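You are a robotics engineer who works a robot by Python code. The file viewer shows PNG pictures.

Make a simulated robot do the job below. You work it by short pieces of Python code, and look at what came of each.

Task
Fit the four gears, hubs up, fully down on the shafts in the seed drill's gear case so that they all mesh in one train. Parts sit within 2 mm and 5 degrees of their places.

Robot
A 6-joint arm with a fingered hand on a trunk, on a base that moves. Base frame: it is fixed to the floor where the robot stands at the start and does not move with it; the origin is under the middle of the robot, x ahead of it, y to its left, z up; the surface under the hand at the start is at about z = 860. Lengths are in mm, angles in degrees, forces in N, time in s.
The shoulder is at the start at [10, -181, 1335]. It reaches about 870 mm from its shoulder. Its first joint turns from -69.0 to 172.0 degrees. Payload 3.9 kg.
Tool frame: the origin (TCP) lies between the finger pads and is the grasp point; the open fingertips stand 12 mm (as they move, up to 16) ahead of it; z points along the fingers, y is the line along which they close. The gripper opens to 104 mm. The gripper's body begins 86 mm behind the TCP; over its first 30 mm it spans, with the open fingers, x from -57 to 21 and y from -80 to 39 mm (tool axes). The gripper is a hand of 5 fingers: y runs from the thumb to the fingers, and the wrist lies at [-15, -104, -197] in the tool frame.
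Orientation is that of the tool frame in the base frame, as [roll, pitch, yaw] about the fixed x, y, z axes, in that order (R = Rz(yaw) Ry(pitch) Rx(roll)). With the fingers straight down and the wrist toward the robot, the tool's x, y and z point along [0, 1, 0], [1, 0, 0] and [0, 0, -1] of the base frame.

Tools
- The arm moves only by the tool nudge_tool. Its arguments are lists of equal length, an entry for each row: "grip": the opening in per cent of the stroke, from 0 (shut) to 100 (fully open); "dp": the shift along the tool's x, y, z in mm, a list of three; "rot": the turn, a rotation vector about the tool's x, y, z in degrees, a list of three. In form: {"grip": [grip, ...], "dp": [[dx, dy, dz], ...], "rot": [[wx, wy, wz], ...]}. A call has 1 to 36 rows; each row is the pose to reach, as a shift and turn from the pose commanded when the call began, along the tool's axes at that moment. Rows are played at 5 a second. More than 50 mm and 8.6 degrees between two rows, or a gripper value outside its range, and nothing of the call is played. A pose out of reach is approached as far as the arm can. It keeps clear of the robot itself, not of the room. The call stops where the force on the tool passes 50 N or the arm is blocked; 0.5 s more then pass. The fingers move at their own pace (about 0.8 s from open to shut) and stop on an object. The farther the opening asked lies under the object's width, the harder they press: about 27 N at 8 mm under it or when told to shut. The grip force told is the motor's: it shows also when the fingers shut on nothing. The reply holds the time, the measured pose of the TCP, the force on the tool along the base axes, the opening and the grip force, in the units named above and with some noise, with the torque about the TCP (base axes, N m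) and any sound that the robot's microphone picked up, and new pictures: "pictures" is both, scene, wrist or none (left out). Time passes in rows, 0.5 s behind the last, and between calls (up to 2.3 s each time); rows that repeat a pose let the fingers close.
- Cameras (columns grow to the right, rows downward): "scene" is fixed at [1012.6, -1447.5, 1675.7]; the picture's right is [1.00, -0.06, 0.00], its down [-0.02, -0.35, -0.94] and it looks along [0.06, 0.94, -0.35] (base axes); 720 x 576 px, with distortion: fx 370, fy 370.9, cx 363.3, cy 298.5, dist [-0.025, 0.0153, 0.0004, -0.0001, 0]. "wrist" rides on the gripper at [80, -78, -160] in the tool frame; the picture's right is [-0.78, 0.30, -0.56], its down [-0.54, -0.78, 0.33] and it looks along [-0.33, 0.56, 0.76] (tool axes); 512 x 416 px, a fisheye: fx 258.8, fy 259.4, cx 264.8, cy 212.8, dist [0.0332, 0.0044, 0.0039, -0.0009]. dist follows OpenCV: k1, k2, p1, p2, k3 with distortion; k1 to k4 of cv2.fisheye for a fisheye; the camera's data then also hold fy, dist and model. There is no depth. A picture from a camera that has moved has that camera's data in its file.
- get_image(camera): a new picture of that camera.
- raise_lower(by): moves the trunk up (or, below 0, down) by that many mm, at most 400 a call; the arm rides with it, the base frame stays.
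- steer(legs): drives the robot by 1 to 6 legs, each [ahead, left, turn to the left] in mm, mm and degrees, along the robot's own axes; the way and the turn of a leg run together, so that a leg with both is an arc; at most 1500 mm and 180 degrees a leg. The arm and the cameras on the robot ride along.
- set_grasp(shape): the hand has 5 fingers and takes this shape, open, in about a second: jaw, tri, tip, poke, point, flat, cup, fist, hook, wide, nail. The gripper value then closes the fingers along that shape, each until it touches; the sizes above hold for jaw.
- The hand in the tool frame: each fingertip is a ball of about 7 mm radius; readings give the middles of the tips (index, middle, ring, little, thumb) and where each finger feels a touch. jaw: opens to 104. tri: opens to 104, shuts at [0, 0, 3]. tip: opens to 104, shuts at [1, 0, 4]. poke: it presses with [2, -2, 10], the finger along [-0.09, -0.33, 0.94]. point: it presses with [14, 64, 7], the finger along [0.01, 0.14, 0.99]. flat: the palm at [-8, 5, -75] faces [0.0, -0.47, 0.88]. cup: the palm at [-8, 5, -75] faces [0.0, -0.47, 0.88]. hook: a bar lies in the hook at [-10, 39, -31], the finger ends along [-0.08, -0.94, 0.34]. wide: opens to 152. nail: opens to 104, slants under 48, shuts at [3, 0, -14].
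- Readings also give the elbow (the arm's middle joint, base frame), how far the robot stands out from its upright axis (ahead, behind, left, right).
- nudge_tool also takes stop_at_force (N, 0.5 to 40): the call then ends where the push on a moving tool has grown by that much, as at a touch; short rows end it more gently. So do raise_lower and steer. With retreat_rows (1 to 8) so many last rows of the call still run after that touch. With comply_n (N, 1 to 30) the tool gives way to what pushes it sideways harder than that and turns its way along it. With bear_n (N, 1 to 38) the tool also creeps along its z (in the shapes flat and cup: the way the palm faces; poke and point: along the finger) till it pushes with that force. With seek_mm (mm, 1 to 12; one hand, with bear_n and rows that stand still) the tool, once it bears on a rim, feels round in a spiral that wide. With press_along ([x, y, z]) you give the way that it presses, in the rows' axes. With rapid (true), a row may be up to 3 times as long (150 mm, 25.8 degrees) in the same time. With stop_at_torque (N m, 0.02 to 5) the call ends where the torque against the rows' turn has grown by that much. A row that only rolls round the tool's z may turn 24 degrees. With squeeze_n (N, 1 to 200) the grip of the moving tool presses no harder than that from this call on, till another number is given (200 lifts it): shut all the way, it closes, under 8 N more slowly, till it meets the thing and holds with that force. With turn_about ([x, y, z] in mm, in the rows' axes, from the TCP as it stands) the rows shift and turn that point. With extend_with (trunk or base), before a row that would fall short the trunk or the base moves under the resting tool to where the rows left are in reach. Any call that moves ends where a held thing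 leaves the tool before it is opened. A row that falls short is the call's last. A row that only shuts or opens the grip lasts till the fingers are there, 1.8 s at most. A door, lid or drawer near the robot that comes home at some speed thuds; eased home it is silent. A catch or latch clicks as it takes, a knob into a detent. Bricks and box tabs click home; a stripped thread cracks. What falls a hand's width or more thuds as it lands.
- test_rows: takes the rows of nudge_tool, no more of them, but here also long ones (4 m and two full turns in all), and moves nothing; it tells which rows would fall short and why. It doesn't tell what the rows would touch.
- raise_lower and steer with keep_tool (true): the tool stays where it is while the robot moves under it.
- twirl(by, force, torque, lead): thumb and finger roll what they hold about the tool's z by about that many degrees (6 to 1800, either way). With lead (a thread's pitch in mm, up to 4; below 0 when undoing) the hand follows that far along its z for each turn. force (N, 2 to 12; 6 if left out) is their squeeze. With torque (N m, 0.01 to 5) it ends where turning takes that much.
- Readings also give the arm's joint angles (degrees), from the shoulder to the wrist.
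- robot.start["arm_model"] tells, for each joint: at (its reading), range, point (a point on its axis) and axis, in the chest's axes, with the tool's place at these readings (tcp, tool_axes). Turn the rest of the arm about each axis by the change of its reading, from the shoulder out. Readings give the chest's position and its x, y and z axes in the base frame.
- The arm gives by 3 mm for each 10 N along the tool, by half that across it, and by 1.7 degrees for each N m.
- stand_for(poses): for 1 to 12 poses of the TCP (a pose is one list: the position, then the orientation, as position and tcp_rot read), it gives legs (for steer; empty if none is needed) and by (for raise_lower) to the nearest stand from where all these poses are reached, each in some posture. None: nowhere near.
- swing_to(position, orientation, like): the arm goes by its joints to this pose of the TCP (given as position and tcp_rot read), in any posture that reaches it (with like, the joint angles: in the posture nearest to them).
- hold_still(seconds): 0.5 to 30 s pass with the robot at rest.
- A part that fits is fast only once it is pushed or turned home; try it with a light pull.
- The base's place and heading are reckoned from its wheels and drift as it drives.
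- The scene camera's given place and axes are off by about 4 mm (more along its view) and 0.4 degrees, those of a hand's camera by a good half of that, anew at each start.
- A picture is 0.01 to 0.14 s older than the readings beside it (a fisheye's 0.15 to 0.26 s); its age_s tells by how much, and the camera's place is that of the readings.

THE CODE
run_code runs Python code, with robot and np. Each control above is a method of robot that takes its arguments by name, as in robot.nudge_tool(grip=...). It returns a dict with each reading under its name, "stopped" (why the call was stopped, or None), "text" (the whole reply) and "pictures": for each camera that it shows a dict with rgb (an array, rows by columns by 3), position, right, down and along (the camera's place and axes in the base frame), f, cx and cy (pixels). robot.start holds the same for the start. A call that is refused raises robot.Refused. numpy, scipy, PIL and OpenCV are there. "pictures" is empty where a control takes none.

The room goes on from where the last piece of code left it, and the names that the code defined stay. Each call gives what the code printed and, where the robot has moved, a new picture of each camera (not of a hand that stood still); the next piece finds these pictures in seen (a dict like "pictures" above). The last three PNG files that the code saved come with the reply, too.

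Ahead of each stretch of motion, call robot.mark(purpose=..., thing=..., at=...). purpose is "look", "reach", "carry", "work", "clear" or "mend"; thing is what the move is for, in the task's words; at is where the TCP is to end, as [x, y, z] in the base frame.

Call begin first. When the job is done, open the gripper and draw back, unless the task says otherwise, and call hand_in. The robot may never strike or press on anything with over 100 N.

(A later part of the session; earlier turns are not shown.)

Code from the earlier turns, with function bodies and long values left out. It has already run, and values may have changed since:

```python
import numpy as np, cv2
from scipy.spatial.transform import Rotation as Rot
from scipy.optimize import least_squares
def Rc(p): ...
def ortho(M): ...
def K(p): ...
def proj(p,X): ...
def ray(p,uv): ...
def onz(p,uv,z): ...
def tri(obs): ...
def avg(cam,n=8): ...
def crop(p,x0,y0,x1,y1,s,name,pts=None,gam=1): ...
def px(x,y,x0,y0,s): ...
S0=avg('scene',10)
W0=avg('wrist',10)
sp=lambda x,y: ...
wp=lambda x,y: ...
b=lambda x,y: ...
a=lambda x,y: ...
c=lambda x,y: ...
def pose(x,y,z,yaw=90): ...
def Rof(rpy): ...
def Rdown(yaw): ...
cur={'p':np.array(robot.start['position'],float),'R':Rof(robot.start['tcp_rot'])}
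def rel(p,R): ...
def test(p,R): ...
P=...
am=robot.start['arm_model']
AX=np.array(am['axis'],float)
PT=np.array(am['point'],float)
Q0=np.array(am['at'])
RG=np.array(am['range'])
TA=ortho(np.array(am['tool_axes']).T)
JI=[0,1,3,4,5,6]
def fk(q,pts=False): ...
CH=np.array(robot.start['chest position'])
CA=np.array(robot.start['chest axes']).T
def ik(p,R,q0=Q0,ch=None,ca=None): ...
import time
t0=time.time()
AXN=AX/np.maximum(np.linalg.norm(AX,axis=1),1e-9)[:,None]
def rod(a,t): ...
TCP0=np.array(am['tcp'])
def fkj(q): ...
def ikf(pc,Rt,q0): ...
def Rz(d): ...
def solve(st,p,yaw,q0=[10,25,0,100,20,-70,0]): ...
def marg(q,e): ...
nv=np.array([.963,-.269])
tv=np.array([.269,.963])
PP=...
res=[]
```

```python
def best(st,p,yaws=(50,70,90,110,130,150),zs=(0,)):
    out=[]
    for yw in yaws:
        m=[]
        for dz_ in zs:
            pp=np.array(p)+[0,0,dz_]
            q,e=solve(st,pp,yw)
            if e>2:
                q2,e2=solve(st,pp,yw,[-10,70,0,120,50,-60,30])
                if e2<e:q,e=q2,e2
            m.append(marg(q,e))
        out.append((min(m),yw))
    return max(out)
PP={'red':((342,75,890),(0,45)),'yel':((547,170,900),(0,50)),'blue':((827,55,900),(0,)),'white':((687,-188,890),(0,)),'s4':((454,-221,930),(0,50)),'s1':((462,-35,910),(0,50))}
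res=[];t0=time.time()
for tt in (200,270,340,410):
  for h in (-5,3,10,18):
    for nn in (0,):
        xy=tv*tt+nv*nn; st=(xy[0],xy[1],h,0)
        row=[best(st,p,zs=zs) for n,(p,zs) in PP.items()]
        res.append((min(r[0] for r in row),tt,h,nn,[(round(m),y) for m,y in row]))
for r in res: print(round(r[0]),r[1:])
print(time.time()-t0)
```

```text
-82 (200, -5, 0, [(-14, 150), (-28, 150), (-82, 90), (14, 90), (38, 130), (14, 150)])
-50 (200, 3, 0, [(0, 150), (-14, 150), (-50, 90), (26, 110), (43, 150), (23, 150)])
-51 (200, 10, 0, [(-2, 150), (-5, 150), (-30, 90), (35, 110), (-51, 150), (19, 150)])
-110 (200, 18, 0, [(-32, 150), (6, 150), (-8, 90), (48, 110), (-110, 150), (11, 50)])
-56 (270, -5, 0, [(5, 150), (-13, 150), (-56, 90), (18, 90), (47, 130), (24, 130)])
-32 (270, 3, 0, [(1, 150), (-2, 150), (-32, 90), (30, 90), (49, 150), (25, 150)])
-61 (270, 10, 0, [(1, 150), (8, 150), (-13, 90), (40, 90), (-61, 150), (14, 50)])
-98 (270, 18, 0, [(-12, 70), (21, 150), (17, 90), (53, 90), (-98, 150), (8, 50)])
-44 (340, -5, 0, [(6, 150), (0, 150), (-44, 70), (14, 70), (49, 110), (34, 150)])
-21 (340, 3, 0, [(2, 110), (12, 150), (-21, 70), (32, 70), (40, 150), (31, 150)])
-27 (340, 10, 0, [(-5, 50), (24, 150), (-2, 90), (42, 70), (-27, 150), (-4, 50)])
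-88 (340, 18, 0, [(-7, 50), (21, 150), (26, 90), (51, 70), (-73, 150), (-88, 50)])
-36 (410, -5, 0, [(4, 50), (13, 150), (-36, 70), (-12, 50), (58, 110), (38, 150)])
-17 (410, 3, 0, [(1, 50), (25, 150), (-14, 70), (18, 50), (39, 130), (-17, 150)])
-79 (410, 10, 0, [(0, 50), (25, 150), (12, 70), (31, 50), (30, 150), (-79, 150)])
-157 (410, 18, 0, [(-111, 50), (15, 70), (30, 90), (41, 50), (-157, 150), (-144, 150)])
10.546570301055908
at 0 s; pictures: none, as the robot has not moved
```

```python
def marg(q,e):
    if e>2: return -e
    return min(q[1]+3,q[3]-15,144-q[3],115-abs(q[5]),q[0]+66,80-q[1])
GA={'red':((342,75,890),(0,60)),'s1':((462,-35,910),(0,70)),'yel':((547,170,900),(0,60)),'s2':((474,-110,920),(0,70))}
GB={'blue':((827,55,900),(0,50)),'s3':((436,-155,930),(0,70)),'white':((687,-188,890),(0,60)),'s4':((454,-221,930),(0,70))}
t0=time.time()
for G,tts,hs,nns,dzs in ((GA,(280,340,400,460),(-15,-5,5,15),(0,-50,-100,-150),(0,)),(GB,(130,200,270,340,410),(0,8,16,24),(0,),(0,-70,-140))):
    res=[]
    for tt in tts:
      for h in hs:
        for nn in nns:
          for dz in dzs:
            xy=tv*tt+nv*nn; st=(xy[0],xy[1],h,dz)
            row=[best(st,p,zs=zs,yaws=(60,80,100,120,140)) for n,(p,zs) in G.items()]
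            res.append((min(r[0] for r in row),tt,h,nn,dz,[(round(m),y) for m,y in row]))
    for r in sorted(res,key=lambda r:-r[0])[:10]: print(round(r[0]),r[1:])
    print(time.time()-t0)
```

```text
17 (460, -5, -150, 0, [(23, 60), (38, 100), (17, 140), (38, 80)])
16 (400, 5, -150, 0, [(16, 60), (34, 60), (23, 140), (27, 60)])
15 (340, 5, -150, 0, [(17, 140), (38, 80), (15, 140), (37, 60)])
14 (460, -5, -100, 0, [(14, 60), (37, 60), (18, 140), (34, 60)])
12 (280, 15, -150, 0, [(12, 60), (31, 60), (21, 140), (18, 60)])
10 (400, -5, -100, 0, [(21, 140), (37, 100), (10, 140), (36, 80)])
10 (400, -5, -150, 0, [(32, 140), (34, 100), (10, 140), (38, 100)])
10 (340, 5, -100, 0, [(10, 60), (30, 60), (15, 140), (26, 60)])
8 (400, 5, -100, 0, [(8, 60), (21, 60), (24, 140), (17, 140)])
8 (280, 5, -150, 0, [(21, 140), (37, 120), (8, 140), (37, 80)])
20.287431478500366
-33 (410, 0, 0, 0, [(-24, 80), (-33, 140), (8, 60), (6, 140)])
-33 (200, 0, 0, -140, [(-33, 100), (-12, 60), (26, 120), (-20, 140)])
-35 (340, 0, 0, 0, [(-28, 80), (-35, 140), (27, 60), (-4, 140)])
-39 (130, 8, 0, -70, [(-39, 100), (0, 60), (29, 120), (-26, 60)])
-40 (200, 0, 0, -70, [(-40, 100), (7, 60), (25, 120), (-4, 140)])
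-41 (270, 0, 0, 0, [(-41, 80), (-15, 140), (24, 80), (-7, 140)])
-47 (130, 8, 0, -140, [(-31, 100), (-36, 80), (27, 100), (-47, 60)])
-49 (270, 0, 0, -70, [(-20, 80), (-49, 140), (30, 100), (-33, 140)])
-58 (130, 8, 0, 0, [(-58, 100), (11, 60), (26, 120), (14, 60)])
-58 (130, 0, 0, -140, [(-58, 100), (14, 140), (20, 140), (9, 80)])
54.396671772003174
at 0 s; pictures: none, as the robot has not moved
```

```python
print('cabinet foot',onz(S0,[(20,468),(232,312),(300,270)],0).round(0))
print('base front',onz(S0,[(130,560),(70,535)],30).round(0))
for st in [(0,420,-5,0),(-20,400,0,0),(-30,450,-5,0)]:
    print(st)
    for n,(p,zs) in GA.items():
        for yaw in (70,90,110,130):
            o=[]
            for dz in zs:
                q,e=solve(st,np.array(p)+[0,0,dz],yaw); o.append((q[JI].round().astype(int).tolist(),round(e)))
            print(' ',n,yaw,o)
```

```text
cabinet foot [[-884.  346.    0.]
 [-279. 2687.    0.]
 [ 356. 4440.    0.]]
base front [[  56. -267.   30.]
 [-288. -128.   30.]]
(0, 420, -5, 0)
  red 70 [([-15, 17, 121, 2, -71, 25], 0), ([-12, 22, 129, 6, -82, 28], 0)]
  red 90 [([-17, 29, 121, 22, -64, 11], 0), ([-17, 39, 130, 26, -70, 20], 0)]
  red 110 [([-17, 39, 119, 42, -60, -8], 0), ([-19, 52, 127, 46, -58, 4], 0)]
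  red 130 [([-12, 44, 115, 62, -63, -32], 0), ([-14, 57, 122, 68, -59, -21], 0)]
  s1 70 [([10, 27, 93, 17, -68, 17], 0), ([13, 32, 102, 21, -78, 21], 0)]
  s1 90 [([11, 33, 92, 36, -65, -4], 0), ([12, 39, 100, 40, -73, 2], 0)]
  s1 110 [([15, 37, 86, 54, -69, -29], 0), ([16, 43, 94, 57, -75, -21], 0)]
  s1 130 [([23, 37, 75, 64, -79, -54], 0), ([24, 42, 84, 68, -84, -46], 0)]
  yel 70 [([22, -8, 82, -18, -68, 17], 0), ([25, -8, 89, -17, -78, 14], 0)]
  yel 90 [([22, -3, 85, 1, -70, -5], 0), ([25, -3, 92, 0, -80, -5], 0)]
  yel 110 [([24, 3, 84, 18, -74, -25], 0), ([27, 3, 91, 18, -84, -22], 0)]
  yel 130 [([29, 7, 78, 32, -81, -45], 0), ([31, 7, 86, 33, -89, -40], 0)]
  s2 70 [([17, 35, 81, 27, -63, 11], 0), ([18, 40, 90, 31, -72, 15], 0)]
  s2 90 [([19, 39, 77, 46, -63, -15], 0), ([20, 44, 86, 49, -70, -8], 0)]
  s2 110 [([26, 40, 67, 60, -70, -42], 0), ([27, 45, 76, 62, -76, -34], 0)]
  s2 130 [([39, 38, 49, 63, -81, -70], 0), ([38, 42, 62, 66, -88, -60], 0)]
(-20, 400, 0, 0)
  red 70 [([-16, 18, 121, 0, -71, 30], 0), ([-14, 24, 130, 4, -82, 33], 0)]
  red 90 [([-19, 30, 122, 18, -63, 17], 0), ([-20, 41, 131, 23, -68, 28], 0)]
  red 110 [([-20, 41, 120, 39, -56, -1], 0), ([-25, 58, 128, 42, -52, 15], 0)]
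  red 130 [([-17, 48, 116, 60, -57, -25], 0), ([-22, 66, 124, 66, -48, -12], 0)]
  s1 70 [([7, 31, 95, 17, -67, 24], 0), ([9, 37, 104, 22, -77, 28], 0)]
  s1 90 [([6, 37, 94, 36, -63, 3], 0), ([7, 45, 102, 41, -70, 9], 0)]
  s1 110 [([10, 41, 89, 55, -64, -23], 0), ([10, 49, 97, 59, -69, -15], 0)]
  s1 130 [([18, 41, 79, 67, -74, -49], 0), ([18, 48, 88, 72, -78, -41], 0)]
  yel 70 [([22, -5, 81, -18, -69, 22], 0), ([25, -5, 89, -17, -79, 19], 0)]
  yel 90 [([22, 0, 85, 0, -70, 0], 0), ([25, 0, 92, 0, -80, 0], 0)]
  yel 110 [([24, 5, 84, 18, -73, -20], 0), ([26, 6, 91, 18, -82, -18], 0)]
  yel 130 [([28, 10, 79, 33, -79, -41], 0), ([30, 11, 86, 34, -87, -36], 0)]
  s2 70 [([12, 39, 84, 27, -62, 19], 0), ([13, 45, 93, 32, -70, 23], 0)]
  s2 90 [([13, 44, 81, 47, -60, -7], 0), ([13, 50, 89, 51, -66, -1], 0)]
  s2 110 [([20, 45, 72, 63, -66, -36], 0), ([20, 51, 81, 66, -71, -28], 0)]
  s2 130 [([32, 43, 56, 69, -78, -64], 0), ([31, 48, 67, 72, -84, -55], 0)]
(-30, 450, -5, 0)
  red 70 [([-9, 22, 114, 7, -70, 25], 0), ([-7, 27, 123, 12, -79, 29], 0)]
  red 90 [([-11, 32, 114, 27, -63, 9], 0), ([-11, 41, 123, 31, -68, 17], 0)]
  red 110 [([-10, 40, 112, 47, -61, -13], 0), ([-11, 51, 120, 52, -61, -3], 0)]
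  red 130 [([-4, 43, 106, 65, -67, -37], 0), ([-5, 53, 114, 71, -66, -28], 0)]
  s1 70 [([18, 27, 82, 19, -65, 12], 0), ([20, 31, 91, 22, -75, 15], 0)]
  s1 90 [([20, 32, 80, 38, -64, -11], 0), ([21, 37, 88, 40, -73, -6], 0)]
  s1 110 [([25, 35, 72, 54, -70, -38], 0), ([26, 39, 81, 56, -77, -30], 0)]
  s1 130 [([35, 34, 57, 61, -80, -64], 0), ([35, 38, 68, 63, -87, -55], 0)]
  yel 70 [([28, -3, 74, -13, -66, 17], 0), ([30, -4, 81, -13, -76, 15], 0)]
  yel 90 [([28, 1, 76, 5, -67, -6], 0), ([30, 1, 83, 5, -77, -5], 0)]
  yel 110 [([31, 6, 73, 22, -71, -27], 0), ([33, 6, 81, 22, -80, -24], 0)]
  yel 130 [([37, 9, 65, 35, -77, -49], 0), ([38, 10, 74, 35, -86, -44], 0)]
  s2 70 [([27, 33, 67, 28, -60, 3], 0), ([28, 37, 76, 30, -70, 7], 0)]
  s2 90 [([31, 36, 60, 45, -62, -25], 0), ([32, 40, 70, 46, -71, -18], 0)]
  s2 110 [([43, 36, 43, 56, -70, -56], 0), ([41, 40, 57, 57, -78, -46], 0)]
  s2 130 [([69, 34, 3, 50, -75, -93], 36), ([65, 37, 20, 51, -83, -81], 2)]
at 0 s; pictures: none, as the robot has not moved
```

```python
LOG=[]
def show(r,keys=('t','position','tcp_rot','wrist_force','wrist_torque','opening','grasp_force','joint angles','robot x, y, heading','chest position','stopped')):
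    print(' | '.join(f"{k}: {r.get(k)}" for k in keys))
robot.mark(purpose='reach',thing='red gear',at=[342,75,890])
r=robot.set_grasp(shape='tri'); print(r['text'])
r=robot.steer(legs=[[0,420,0]]); print(r['text'])
W1=avg('wrist',6); S1=avg('scene',6); W1['tcp']=(r['position'],r['tcp_rot'])
crop(W1,0,0,512,416,3,'a.png')
```

```text
t: 0.9
position: [437.2, -411.3, 1065.8]
tcp_rot: [-180.0, -0.2, 90.1]
wrist_force: [-0.6, -0.5, -0.5]
wrist_torque: [0.0, 0.0, 0.01]
opening: 102.2
grasp_force: 0.0
shape: tri
fingertips: [[7.4, 57.5, 2.5], [-9.0, 59.1, 3.8], [-25.8, -7.7, -49.8], [-35.8, -8.9, -56.0], [-0.4, -58.2, 1.3]]
joint angles: [-8.9, 76.7, 0.0, 121.8, 52.7, -58.1, 37.1]
elbow: [26.7, -503.0, 1252.5]
trunk travel left (down, up): [-437.0, 20.0]
robot x, y, heading: [-3.2, -0.7, 0.1]
stands out: [513.0, 284.0, 284.0, 583.0]
chest position: [-30.1, -5.5, 1333.7]
chest axes: [[1.0, 0.0, -0.0017], [0.0, 1.0, 0.0039], [0.0017, -0.0039, 1.0]]
t: 4.0
position: [438.2, 19.3, 1067.5]
tcp_rot: [-179.9, -0.2, 90.2]
wrist_force: [0.3, 0.5, -0.4]
wrist_torque: [-0.03, -0.01, 0.0]
opening: 102.2
grasp_force: 0.1
shape: tri
fingertips: [[7.4, 57.5, 2.5], [-9.0, 59.1, 3.8], [-25.4, -8.3, -55.0], [-35.6, -7.0, -61.6], [0.8, -59.8, 2.0]]
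joint angles: [-9.7, 78.0, 0.0, 121.9, 52.9, -57.2, 37.9]
elbow: [33.3, -76.0, 1263.3]
trunk travel left (down, up): [-437.0, 20.0]
robot x, y, heading: [-3.1, 427.0, 0.2]
stands out: [513.0, 284.0, 284.0, 583.0]
chest position: [-30.1, 422.7, 1333.8]
chest axes: [[1.0, 0.005, -0.0017], [-0.005, 1.0, 0.0031], [0.0017, -0.0031, 1.0]]
at 4 s; pictures: scene, wrist, a.png
```

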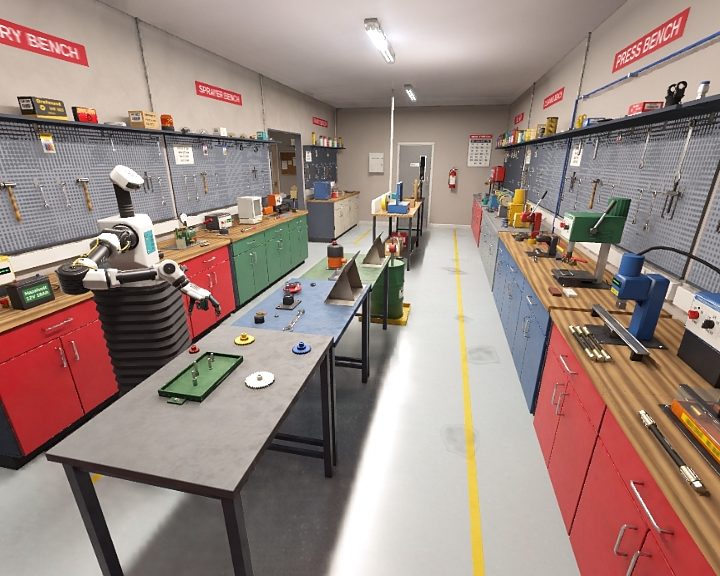

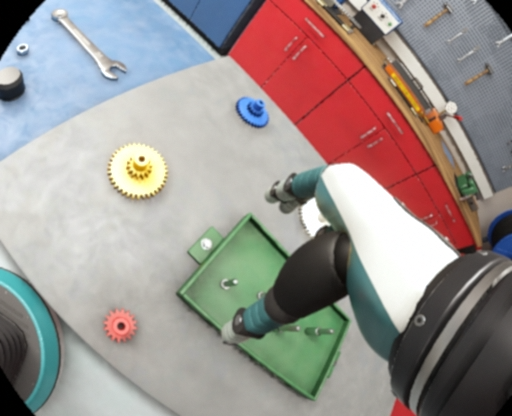

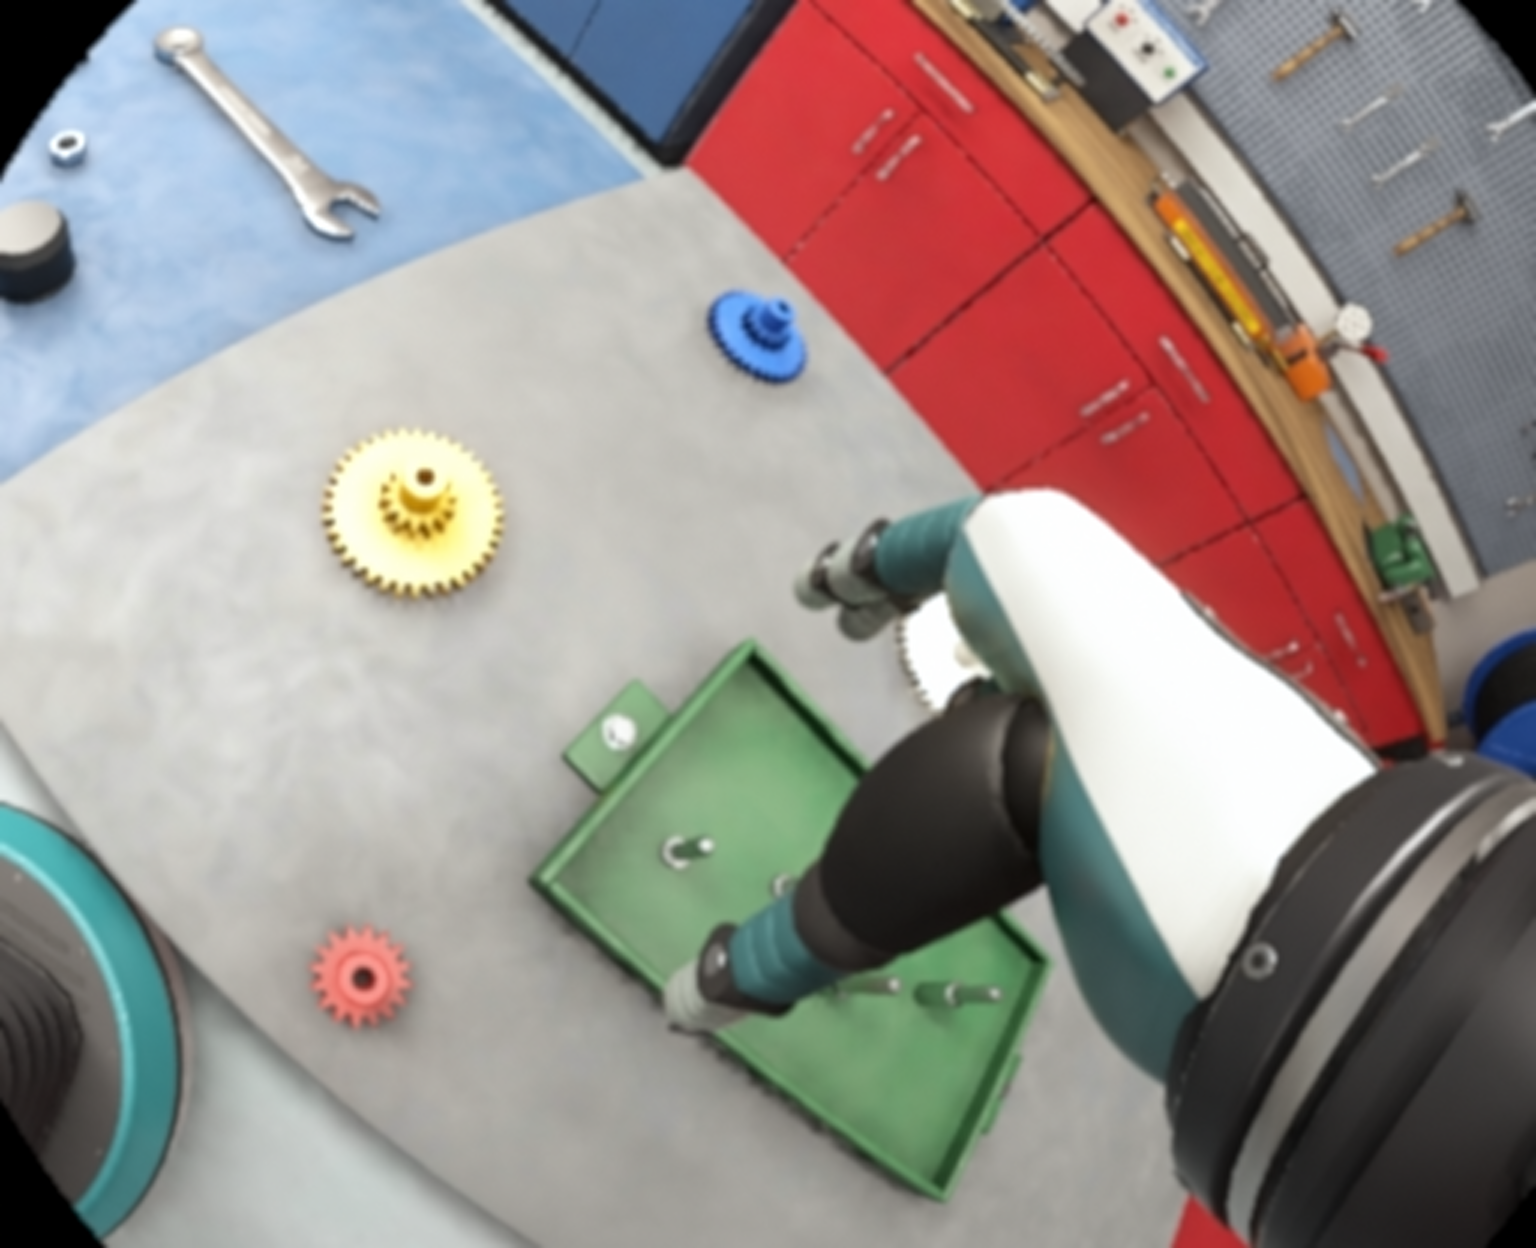

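```python
crop(W1,100,135,180,205,14,'a.png',gam=1.5); crop(W1,95,300,150,350,18,'b.png'); crop(W1,170,200,360,405,6,'c.png')
w=lambda x,y:px(x,y,0,0,3)
pts={'s4':[(W0,c(343,587)),(W1,w(995,994))],'s3':[(W0,c(83,483)),(W1,w(893,986))],'c1':[(W0,c(750,712)),(W1,w(1050,963))],'c2':[(W0,c(260,1160)),(W1,w(943,1198))],'c3':[(W0,c(226,55)),(W1,w(752,642))],
'blue':[(W0,wp(432,-3)),(W1,w(783,306))],'red':[(S0,a(524,72)),(W1,w(364,977))],'yel':[(S0,b(227,98)),(W1,w(425,477))],'s1':[(S0,a(743,162)),(W1,w(706,846))],'blue2':[(S0,b(915,210)),(W1,w(783,306))],'s4b':[(S0,a(520,377)),(W1,w(995,994))]}
for n,o in pts.items(): print(n,tri(o))
```

```text
s4 (array([ 459.5, -215.6,  928.8]), array([ 0.1, -0.2, -0.1,  0.2]))
s3 (array([ 441.2, -144.5,  928.8]), array([ 0.1, -0.1, -0.1,  0.1]))
c1 (array([ 511.9, -311.8,  882.8]), array([-0.1,  0.1,  0.1, -0.1]))
c2 (array([ 343.5, -265. ,  881.5]), array([ 0.4, -0.6, -0.2,  1. ]))
c3 (array([592.9, -26.3, 883.6]), array([ 0.1, -0.1, -0.1,  0.1]))
blue (array([836.2,  59.8, 897.8]), array([ 0.4, -0.7, -0.5,  0.7]))
red (array([351.9,  73.6, 902.4]), array([ 1.2, -0.1, -0. ,  0.3]))
yel (array([546.5, 161. , 913.6]), array([-0.8,  0.7,  0. , -0.3]))
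s1 (array([464.9, -31. , 918.4]), array([ 0.6, -0.2, -0. ,  0.2]))
blue2 (array([826.3,  61. , 907.6]), array([-0.4,  0.6,  0.1, -0.3]))
s4b (array([ 455.9, -206.2,  938.3]), array([ 1.3, -0.1,  0.1,  0.6]))
at 4 s; pictures: a.png, b.png, c.png
```

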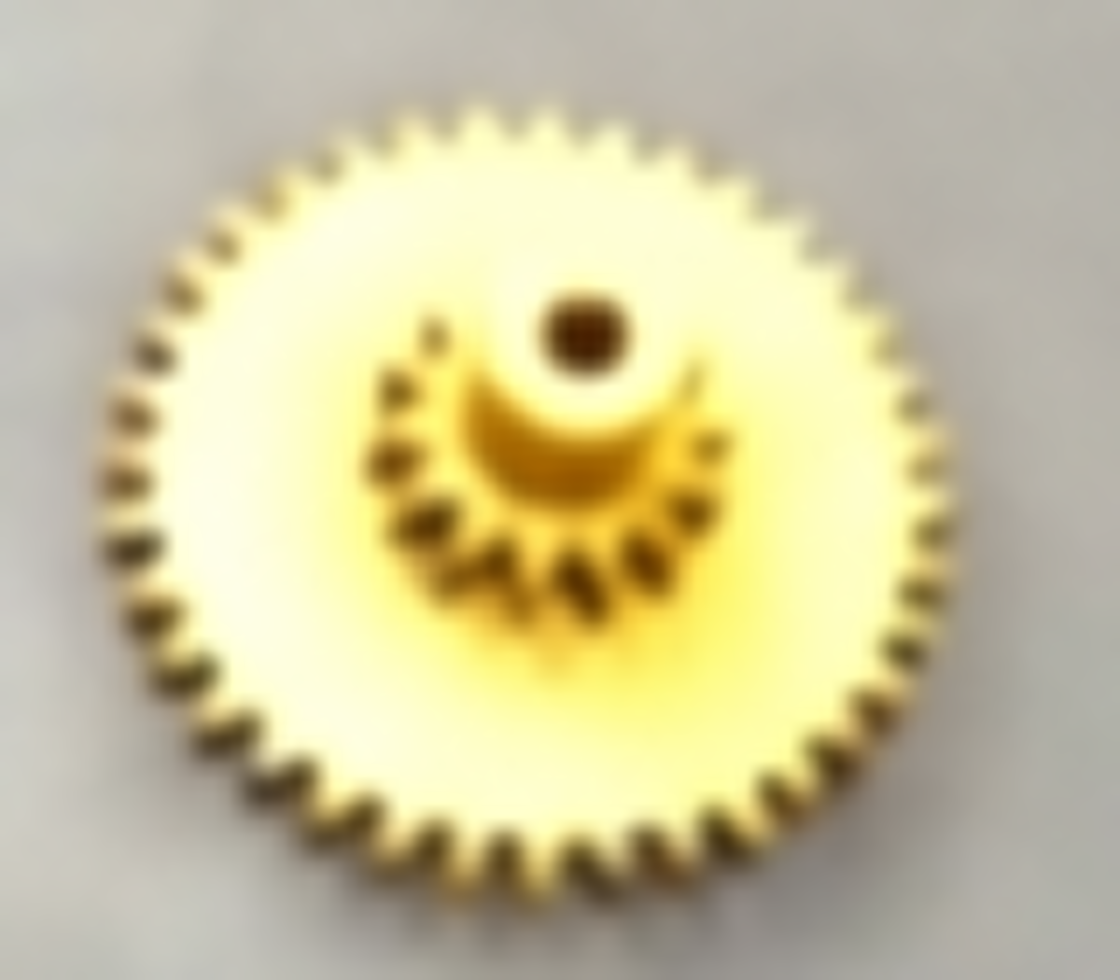

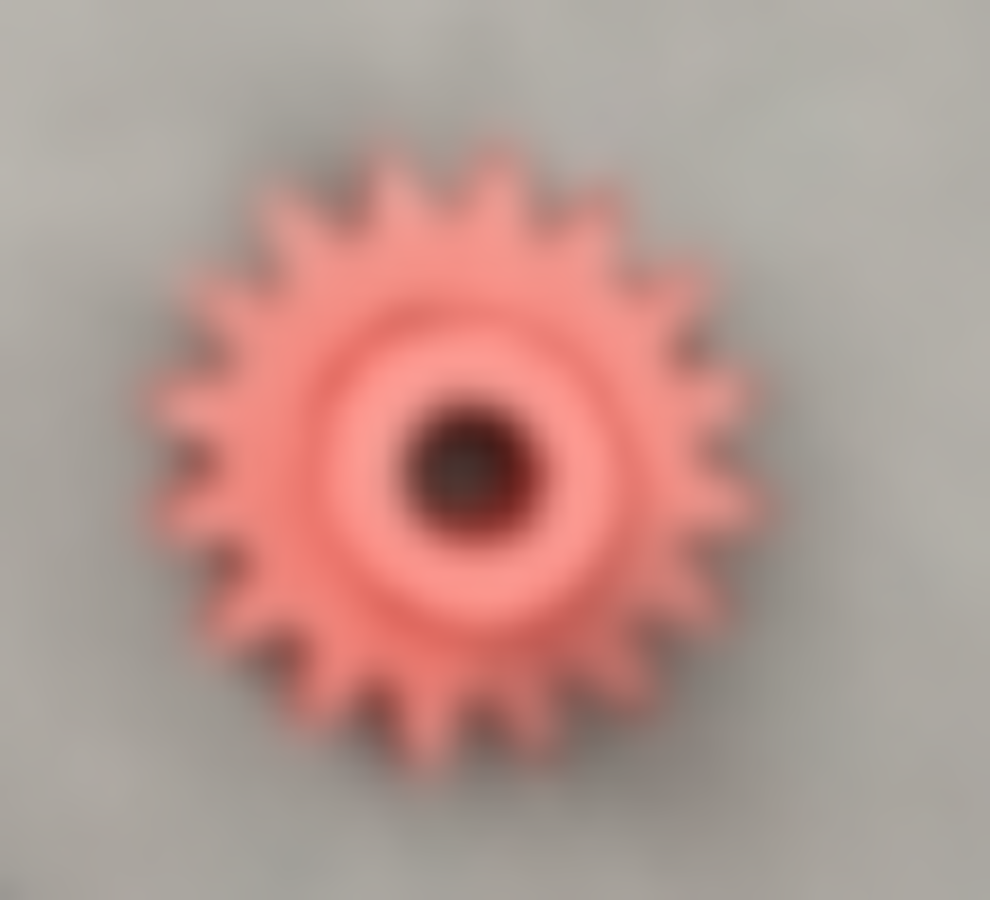

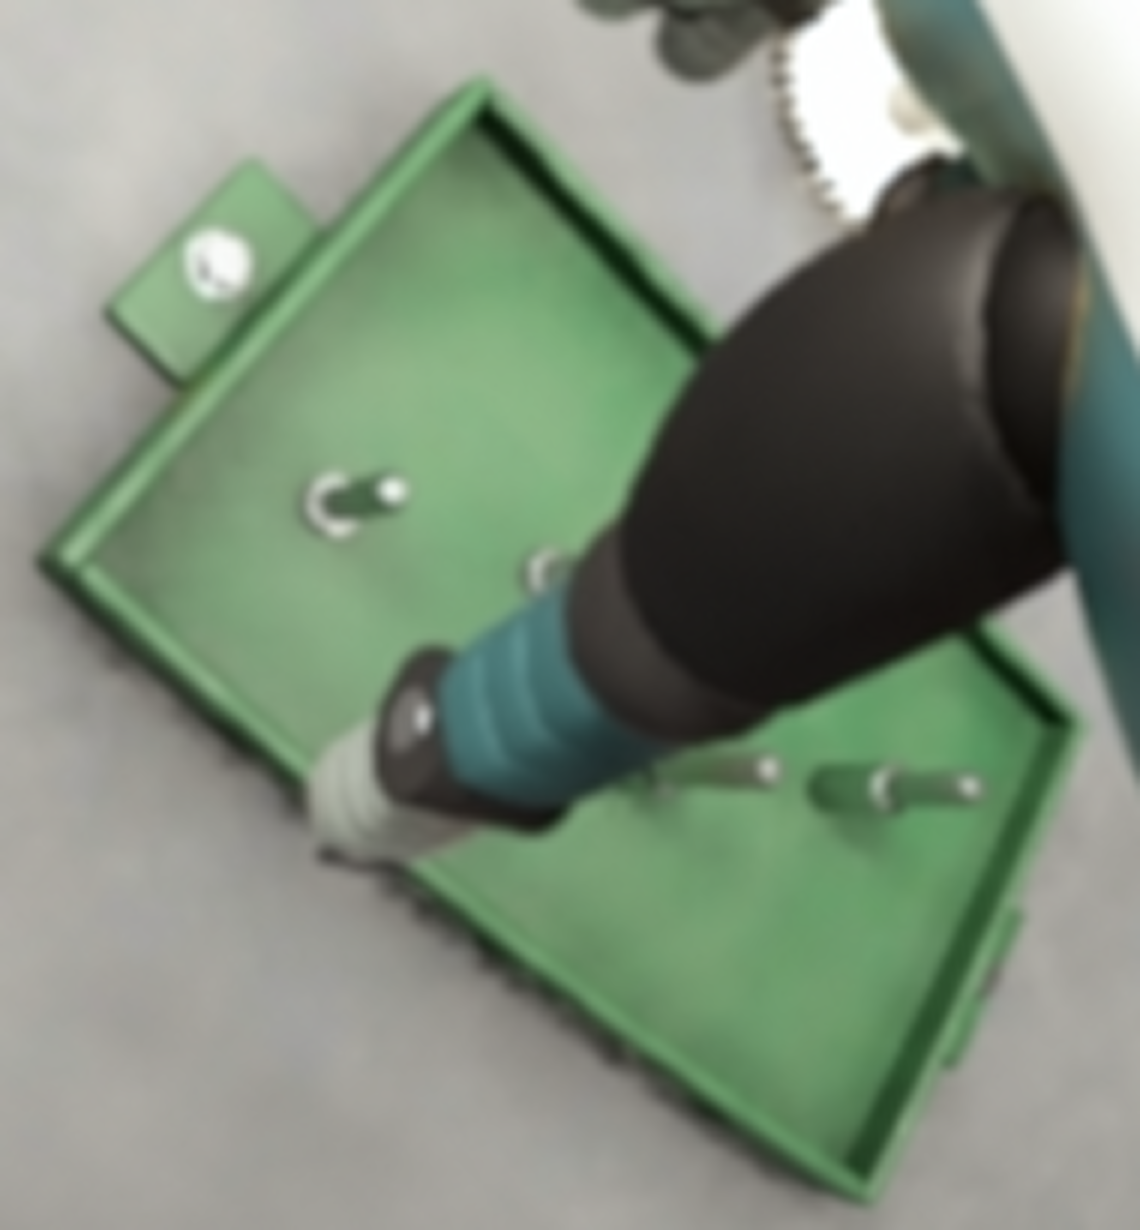

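```python
def upd(r):
    cur['p']=np.array(r['position'],float); cur['R']=Rof(r['tcp_rot']); cur['r']=r
upd(r); cur['g']=100
from scipy.interpolate import CubicSpline, PchipInterpolator
def rows(way,R1=None,g1=None,step=36,n=None,gspan=(0,1),rspan=(0,1)):
    pts=np.array([cur['p']]+[np.array(w_,float) for w_ in way])
    s=np.r_[0,np.cumsum(np.linalg.norm(np.diff(pts,axis=0),axis=1)+1e-6)]
    f=PchipInterpolator(s,pts); R1=cur['R'] if R1 is None else R1
    rv=Rot.from_matrix(cur['R'].T@R1).as_rotvec(); ang=np.degrees(np.linalg.norm(rv))/(rspan[1]-rspan[0])
    if n is None: n=int(max(2,np.ceil(1.3*s[-1]/step),np.ceil(1.3*ang/7.5)))
    u=np.arange(1,n+1)/n; e=.5*u+.5*(3*u**2-2*u**3)
    g0=cur['g']; g1=g0 if g1 is None else g1
    fr=lambda x,sp_:np.clip((x-sp_[0])/(sp_[1]-sp_[0]),0,1)
    return dict(grip=[float(g0+(g1-g0)*fr(x,gspan)) for x in e],dp=[(cur['R'].T@(f(x*s[-1])-cur['p'])).tolist() for x in e],rot=[(np.degrees(rv)*fr(x,rspan)).tolist() for x in e])
def play(rw,quiet=False,**kw):
    r=robot.nudge_tool(**rw,**kw); upd(r); cur['g']=rw['grip'][-1]
    if not quiet: show(r)
    return r
def go(way,R1=None,g1=None,step=36,n=None,gspan=(0,1),rspan=(0,1),check=True,**kw):
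    rw=rows(way,R1,g1,step,n,gspan,rspan)
    if check:
        tx=robot.test_rows(**rw)['text']
        if 'every row is in reach' not in tx: print(tx); raise RuntimeError('reach')
    return play(rw,**kw)
def snap(n=6):
    p=avg('wrist',n); p['tcp']=(cur['p'].copy(),cur['R'].copy()); return p
W1['tcp']=(cur['p'].copy(),cur['R'].copy()); W0['tcp']=(np.array(robot.start['position']),Rof(robot.start['tcp_rot']))
print(test((351,74,890),Rdown(90)))
robot.mark(purpose='reach',thing='red gear',at=[351,74,950])
r=go([(351,74,950)],Rdown(90),55); print(r['fingertips'])
W2=snap(); crop(W2,0,0,512,416,3,'a.png')
```

```text
would fall short: row 1 (row 1: the arm can't take that pose from this posture; short by 183.0 mm and 0.0 degrees; another posture of the arm reaches the last pose; with extend_with the robot looks for a place from which the rows are in reach)
fingertips at the last pose, as now bent (base frame): [[410.0, 82.0, 887.0], [411.0, 65.0, 886.0], [344.0, 49.0, 945.0], [344.0, 38.0, 952.0], [292.0, 73.0, 888.0]]
would fall short: row 1, 2, 3, 4, 5, 6 (row 1: the arm can't take that pose from this posture; short by 9.0 mm and 0.0 degrees; another posture of the arm reaches the last pose; with extend_with the robot looks for a place from which the rows are in reach)
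fingertips at the last pose, as now bent (base frame): [[410.0, 82.0, 947.0], [411.0, 65.0, 946.0], [344.0, 49.0, 1005.0], [344.0, 38.0, 1012.0], [292.0, 73.0, 948.0]]
Traceback (most recent call last):
  File "code12", line 31, in <module>
    r=go([(351,74,950)],Rdown(90),55); print(r['fingertips'])
  File "code12", line 24, in go
    if 'every row is in reach' not in tx: print(tx); raise RuntimeError('reach')
                                                     ^^^^^^^^^^^^^^^^^^^^^^^^^^^
RuntimeError: reach
at 4 s; pictures: scene, wrist
```

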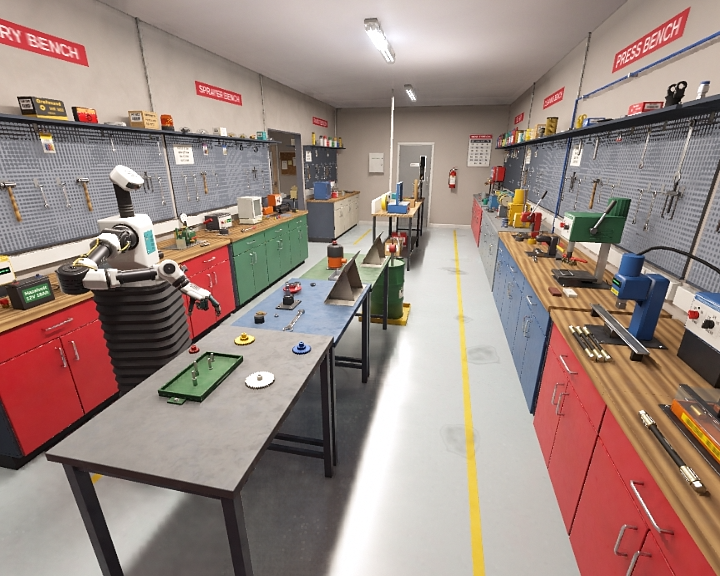

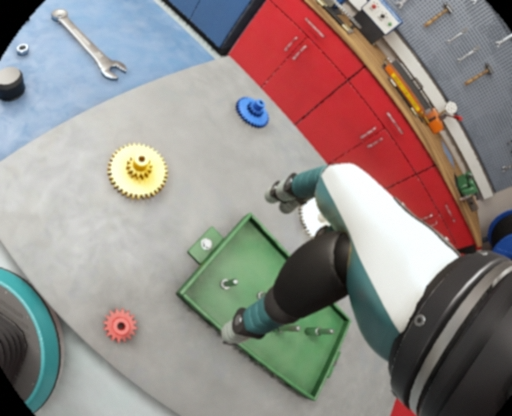

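```python
def chest():
    r=cur['r']; return np.array(r['chest position']),ortho(np.array(r['chest axes']).T)
def ikw(p,R,q0=[10,25,0,100,20,-70,0]):
    ch,ca=chest(); return ikf(ca.T@(np.array(p,float)-ch),ca.T@R,q0)
qc=np.array(cur['r']['joint angles']); qt,e=ikw((351,74,965),Rdown(90)); print(qt.round(1),e)
ch,ca=chest()
for u in np.linspace(0,1,9):
    q=qc+(qt-qc)*u; p,R,J=fkj(q); print((ch+ca@p).round(0),Rot.from_matrix(ca@R).as_euler('xyz',degrees=True).round(0),'%.2g'%np.linalg.det(J))
```

```text
[-35.9  71.4   0.  130.2  22.2 -48.2  55.5] 5.634943726665903
[ 438.   23. 1069.] [-180.    0.   90.] -2.5e+13
[ 430.   28. 1052.] [-180.    1.   90.] -2.4e+13
[ 422.   33. 1037.] [-180.    1.   90.] -2.3e+13
[ 412.   40. 1022.] [-180.    1.   90.] -2.2e+13
[ 402.   46. 1008.] [-180.    1.   90.] -2e+13
[391.  54. 995.] [-180.    1.   90.] -1.9e+13
[379.  61. 983.] [-180.    1.   90.] -1.8e+13
[366.  70. 972.] [-180.    0.   90.] -1.6e+13
[353.  78. 962.] [-180.    0.   90.] -1.5e+13
at 4 s; pictures: none, as the robot has not moved
```

```python
def qpath(rw):
    q=np.array(cur['r']['joint angles']); out=[]
    for d,w_ in zip(rw['dp'],rw['rot']):
        q,e=ikw(cur['p']+cur['R']@d,cur['R']@Rot.from_rotvec(np.radians(w_)).as_matrix(),q); out.append(np.r_[q[JI],e].round(0))
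    return np.array(out)
np.set_printoptions(suppress=True,linewidth=150)
for yaw in (75,65):
    rw=rows([(351,74,955)],Rdown(yaw),55); print(qpath(rw)); print(robot.test_rows(**rw)['text'][:200])
for p in [(351,74,885),(466,-31,965),(466,-31,900)]:
    for yaw in (65,75): print(p,yaw,ikw(p,Rdown(yaw))[0].round())
```

```text
[[-15.  80. 123.  49. -54.  45.   3.]
 [-17.  74. 126.  42. -58.  47.   7.]
 [-25.  76. 128.  32. -55.  58.   3.]
 [-25.  65. 130.  26. -62.  55.   0.]
 [-24.  53. 131.  20. -68.  50.   0.]
 [-24.  46. 131.  15. -70.  47.   0.]]
would fall short: row 1, 2, 3, 4, 5 (row 1: the arm can't take that pose from this posture; short by 8.0 mm and 1.0 degrees; another posture of the arm reaches the last pose; with extend_with the robo
[[-15.  80. 123.  48. -55.  46.   2.]
 [-19.  77. 126.  39. -57.  54.   2.]
 [-20.  67. 129.  30. -64.  56.   0.]
 [-18.  52. 130.  21. -74.  51.   0.]
 [-18.  42. 131.  13. -78.  48.   0.]
 [-18.  35. 131.   7. -80.  47.   0.]]
would fall short: row 2 (row 2: the arm can't take that pose from this posture; short by 27.0 mm and 4.0 degrees; another posture of the arm reaches the last pose; with extend_with the robot looks for
(351, 74, 885) 65 [-19.  25.   0. 120.   1. -69.  40.]
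(351, 74, 885) 75 [-21.  31.   0. 120.   9. -64.  34.]
(466, -31, 965) 65 [  5.  41.   0. 103.  22. -73.  34.]
(466, -31, 965) 75 [  3.  45.   0. 103.  31. -68.  26.]
(466, -31, 900) 65 [  4.  34.   0.  94.  16. -65.  31.]
(466, -31, 900) 75 [  3.  38.   0.  94.  26. -61.  20.]
at 4 s; pictures: scene, wrist
```

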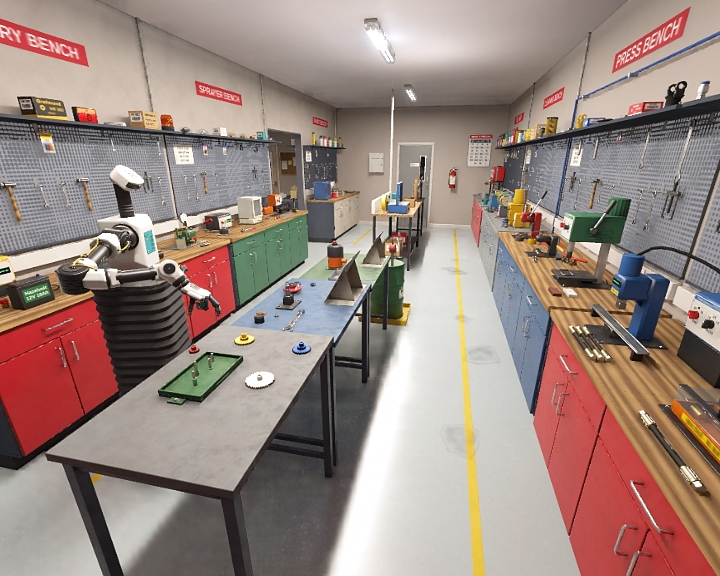

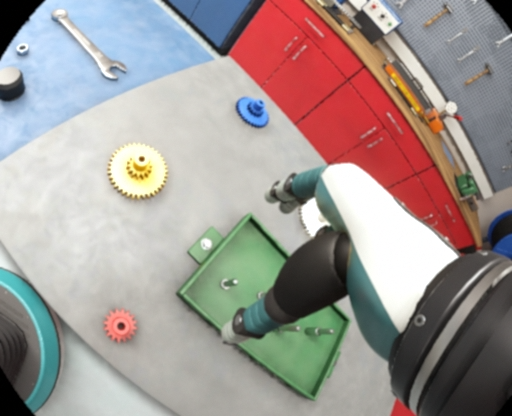

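```python
rw=rows([(412,62,1010),(351,74,950)],Rdown(70),55); print(qpath(rw))
robot.mark(purpose='reach',thing='red gear',at=[351,74,950])
r=go([(412,62,1010),(351,74,950)],Rdown(70),55); print(r['fingertips'])
W2=snap(); crop(W2,0,0,512,416,3,'a.png')
```

```text
[[ -6.  67. 123.  46. -66.  36.   0.]
 [ -5.  56. 125.  37. -74.  36.   0.]
 [ -8.  48. 127.  28. -77.  37.   0.]
 [-12.  43. 128.  21. -77.  40.   0.]
 [-17.  40. 130.  15. -76.  43.   0.]
 [-21.  39. 130.  11. -75.  46.   0.]]
t: 6.4 | position: [353.9, 74.6, 949.6] | tcp_rot: [-179.9, 0.1, 70.2] | wrist_force: [-0.8, -0.1, -0.1] | wrist_torque: [-0.04, -0.02, 0.0] | opening: 58.0 | grasp_force: 0.0 | joint angles: [-19.2, 36.8, 0.0, 130.6, 10.1, -76.9, 43.6] | robot x, y, heading: [-3.1, 426.9, 0.2] | chest position: [-31.1, 422.8, 1334.9] | stopped: None
[[8.4, 36.2, 3.5], [-8.7, 36.1, 4.2], [-25.4, -8.3, -55.0], [-35.6, -7.0, -61.6], [-0.5, -36.1, 2.5]]
at 6 s; pictures: scene, wrist, a.png
```

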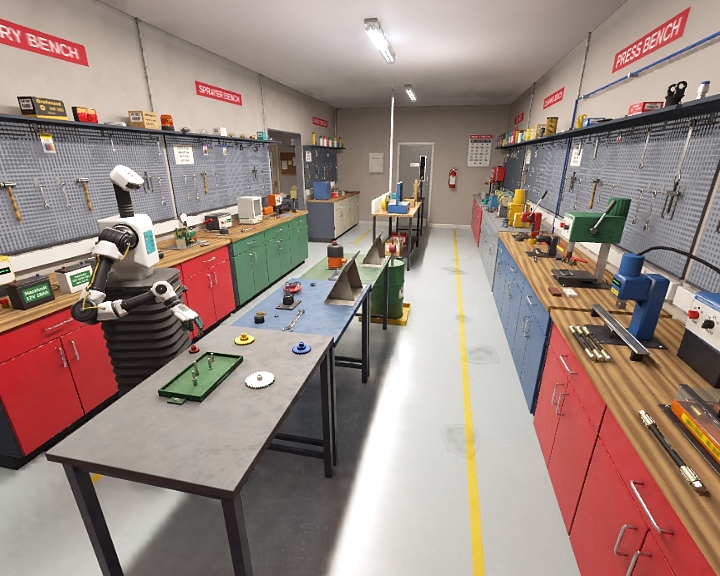

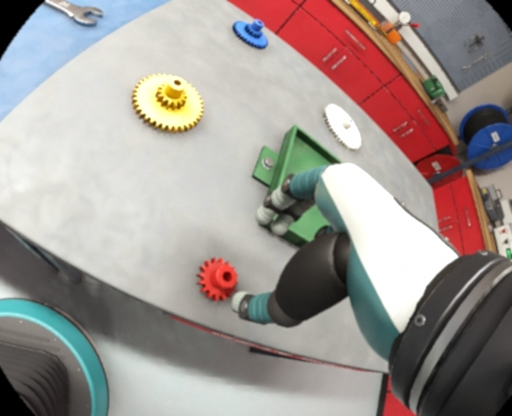

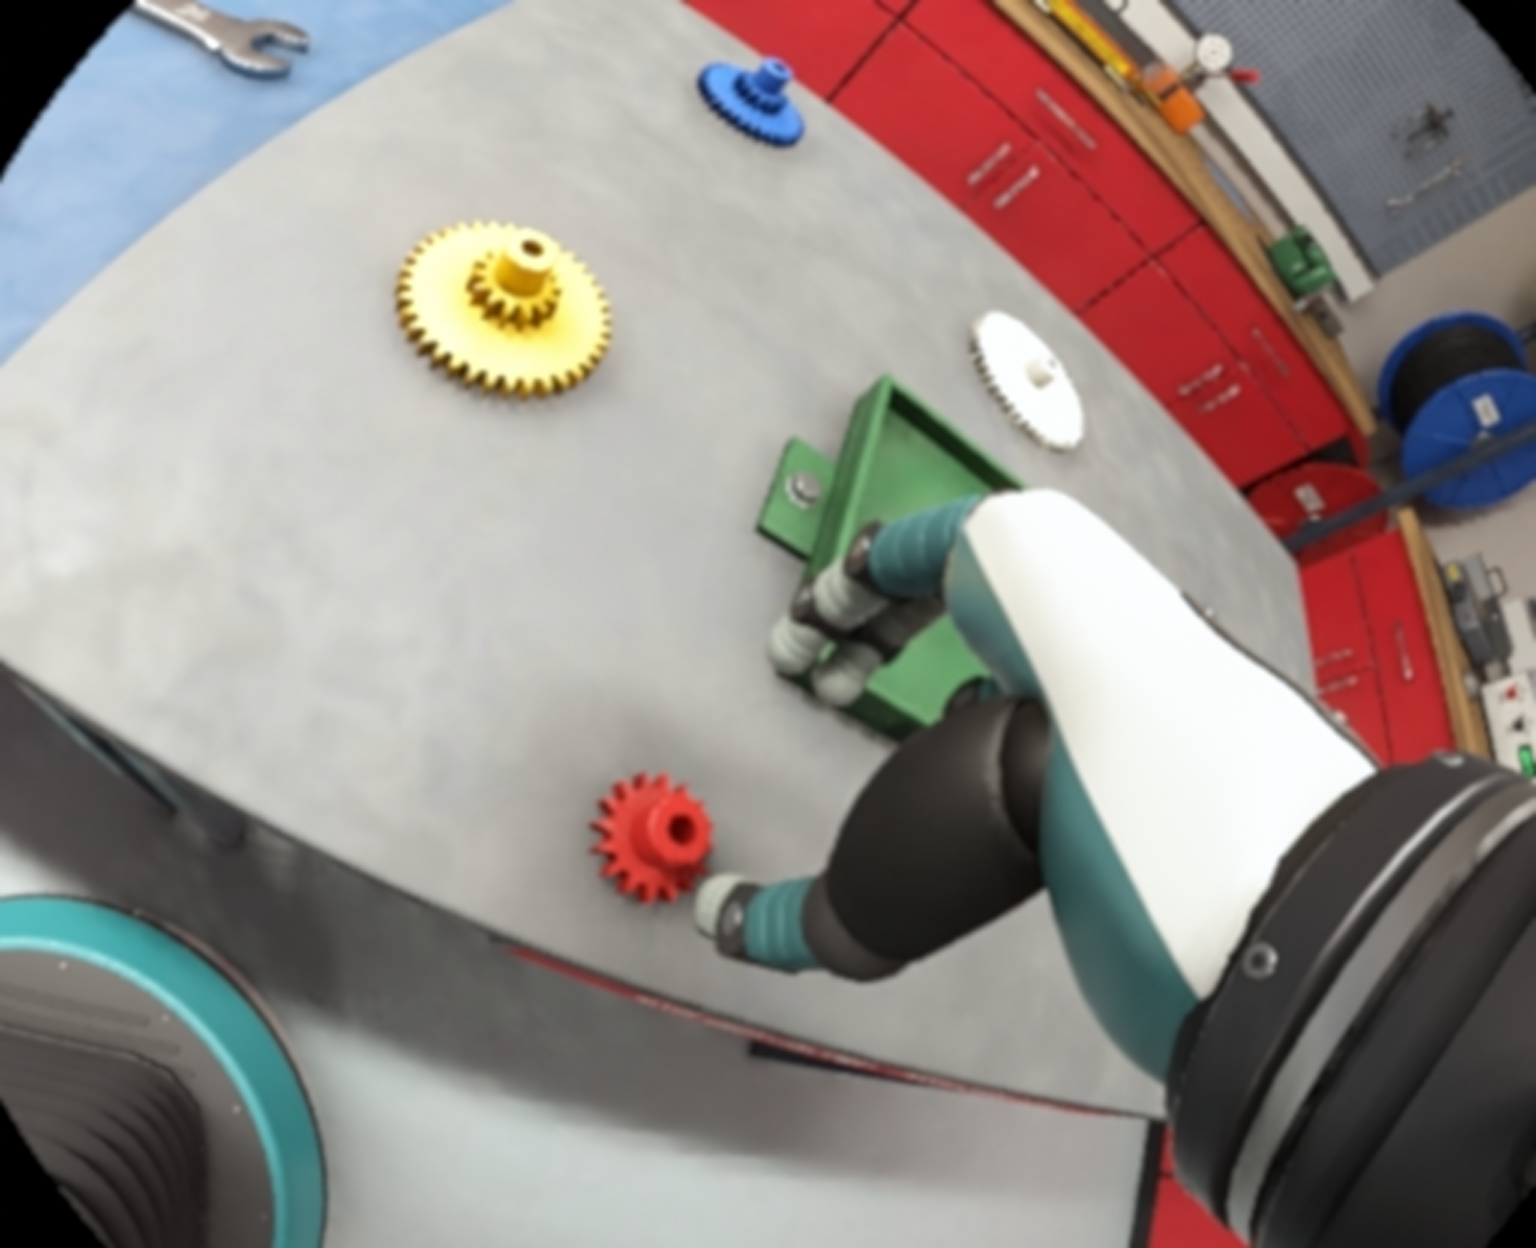

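```python
crop(W2,185,245,255,310,15,'a.png',gam=.8); crop(W2,125,65,215,140,12,'b.png',gam=1.3); crop(W2,225,10,375,200,6,'c.png')
b1=lambda x,y:px(x,y,95,300,18); a1=lambda x,y:px(x,y,100,135,14); c1=lambda x,y:px(x,y,170,200,6)
for n,o in {'red':[(W1,b1(474,474)),(W2,w(682,829))],'yel':[(W1,a1(586,337)),(W2,w(532,246))],'blue':[(W1,w(783,306)),(W2,w(777,66))],'c3':[(W1,c1(484,78)),(W2,w(887,376))],'tabA':[(W1,c1(250,157)),(W2,w(793,438))],'tabB':[(W1,c1(106,310)),(W2,w(757,524))],'bolt':[(W1,c1(219,262)),(W2,w(806,486))]}.items(): print(n,tri(o))
for W in (W0,W1,W2):
    p_,R_=W['tcp']; print((R_.T@(W['position']-p_)).round(2),(Rc(W)@R_).round(4).tolist())
```

```text
red (array([349.9,  71.8, 887.7]), array([ 0. ,  1.3, -0.4, -0.9]))
yel (array([554.6, 163.1, 898.8]), array([ 0.2,  0.5, -0.2, -0.3]))
blue (array([838.1,  58.8, 898.1]), array([ 0.2,  0.5, -0.2, -0.4]))
c3 (array([592. , -25.7, 885.8]), array([ 0.3,  1. , -0.4, -0.8]))
tabA (array([543.4,  18.2, 864.6]), array([ 0.3,  1.2, -0.5, -1. ]))
tabB (array([487.8,  34.5, 863.5]), array([ 0.1,  0.3, -0.1, -0.3]))
bolt (array([510.1,  15.9, 873.3]), array([ 0.2,  0.6, -0.3, -0.5]))
[  79.81  -77.46 -159.66] [[-0.7759, 0.2966, -0.5568], [-0.5355, -0.7763, 0.3326], [-0.3336, 0.5562, 0.7612]]
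[  79.62  -77.4  -158.19] [[-0.7746, 0.2963, -0.5588], [-0.5369, -0.7753, 0.333], [-0.3345, 0.558, 0.7595]]
[  79.54  -79.39 -159.9 ] [[-0.7771, 0.2932, -0.5569], [-0.5327, -0.7776, 0.334], [-0.3351, 0.5563, 0.7605]]
at 6 s; pictures: a.png, b.png, c.png
```

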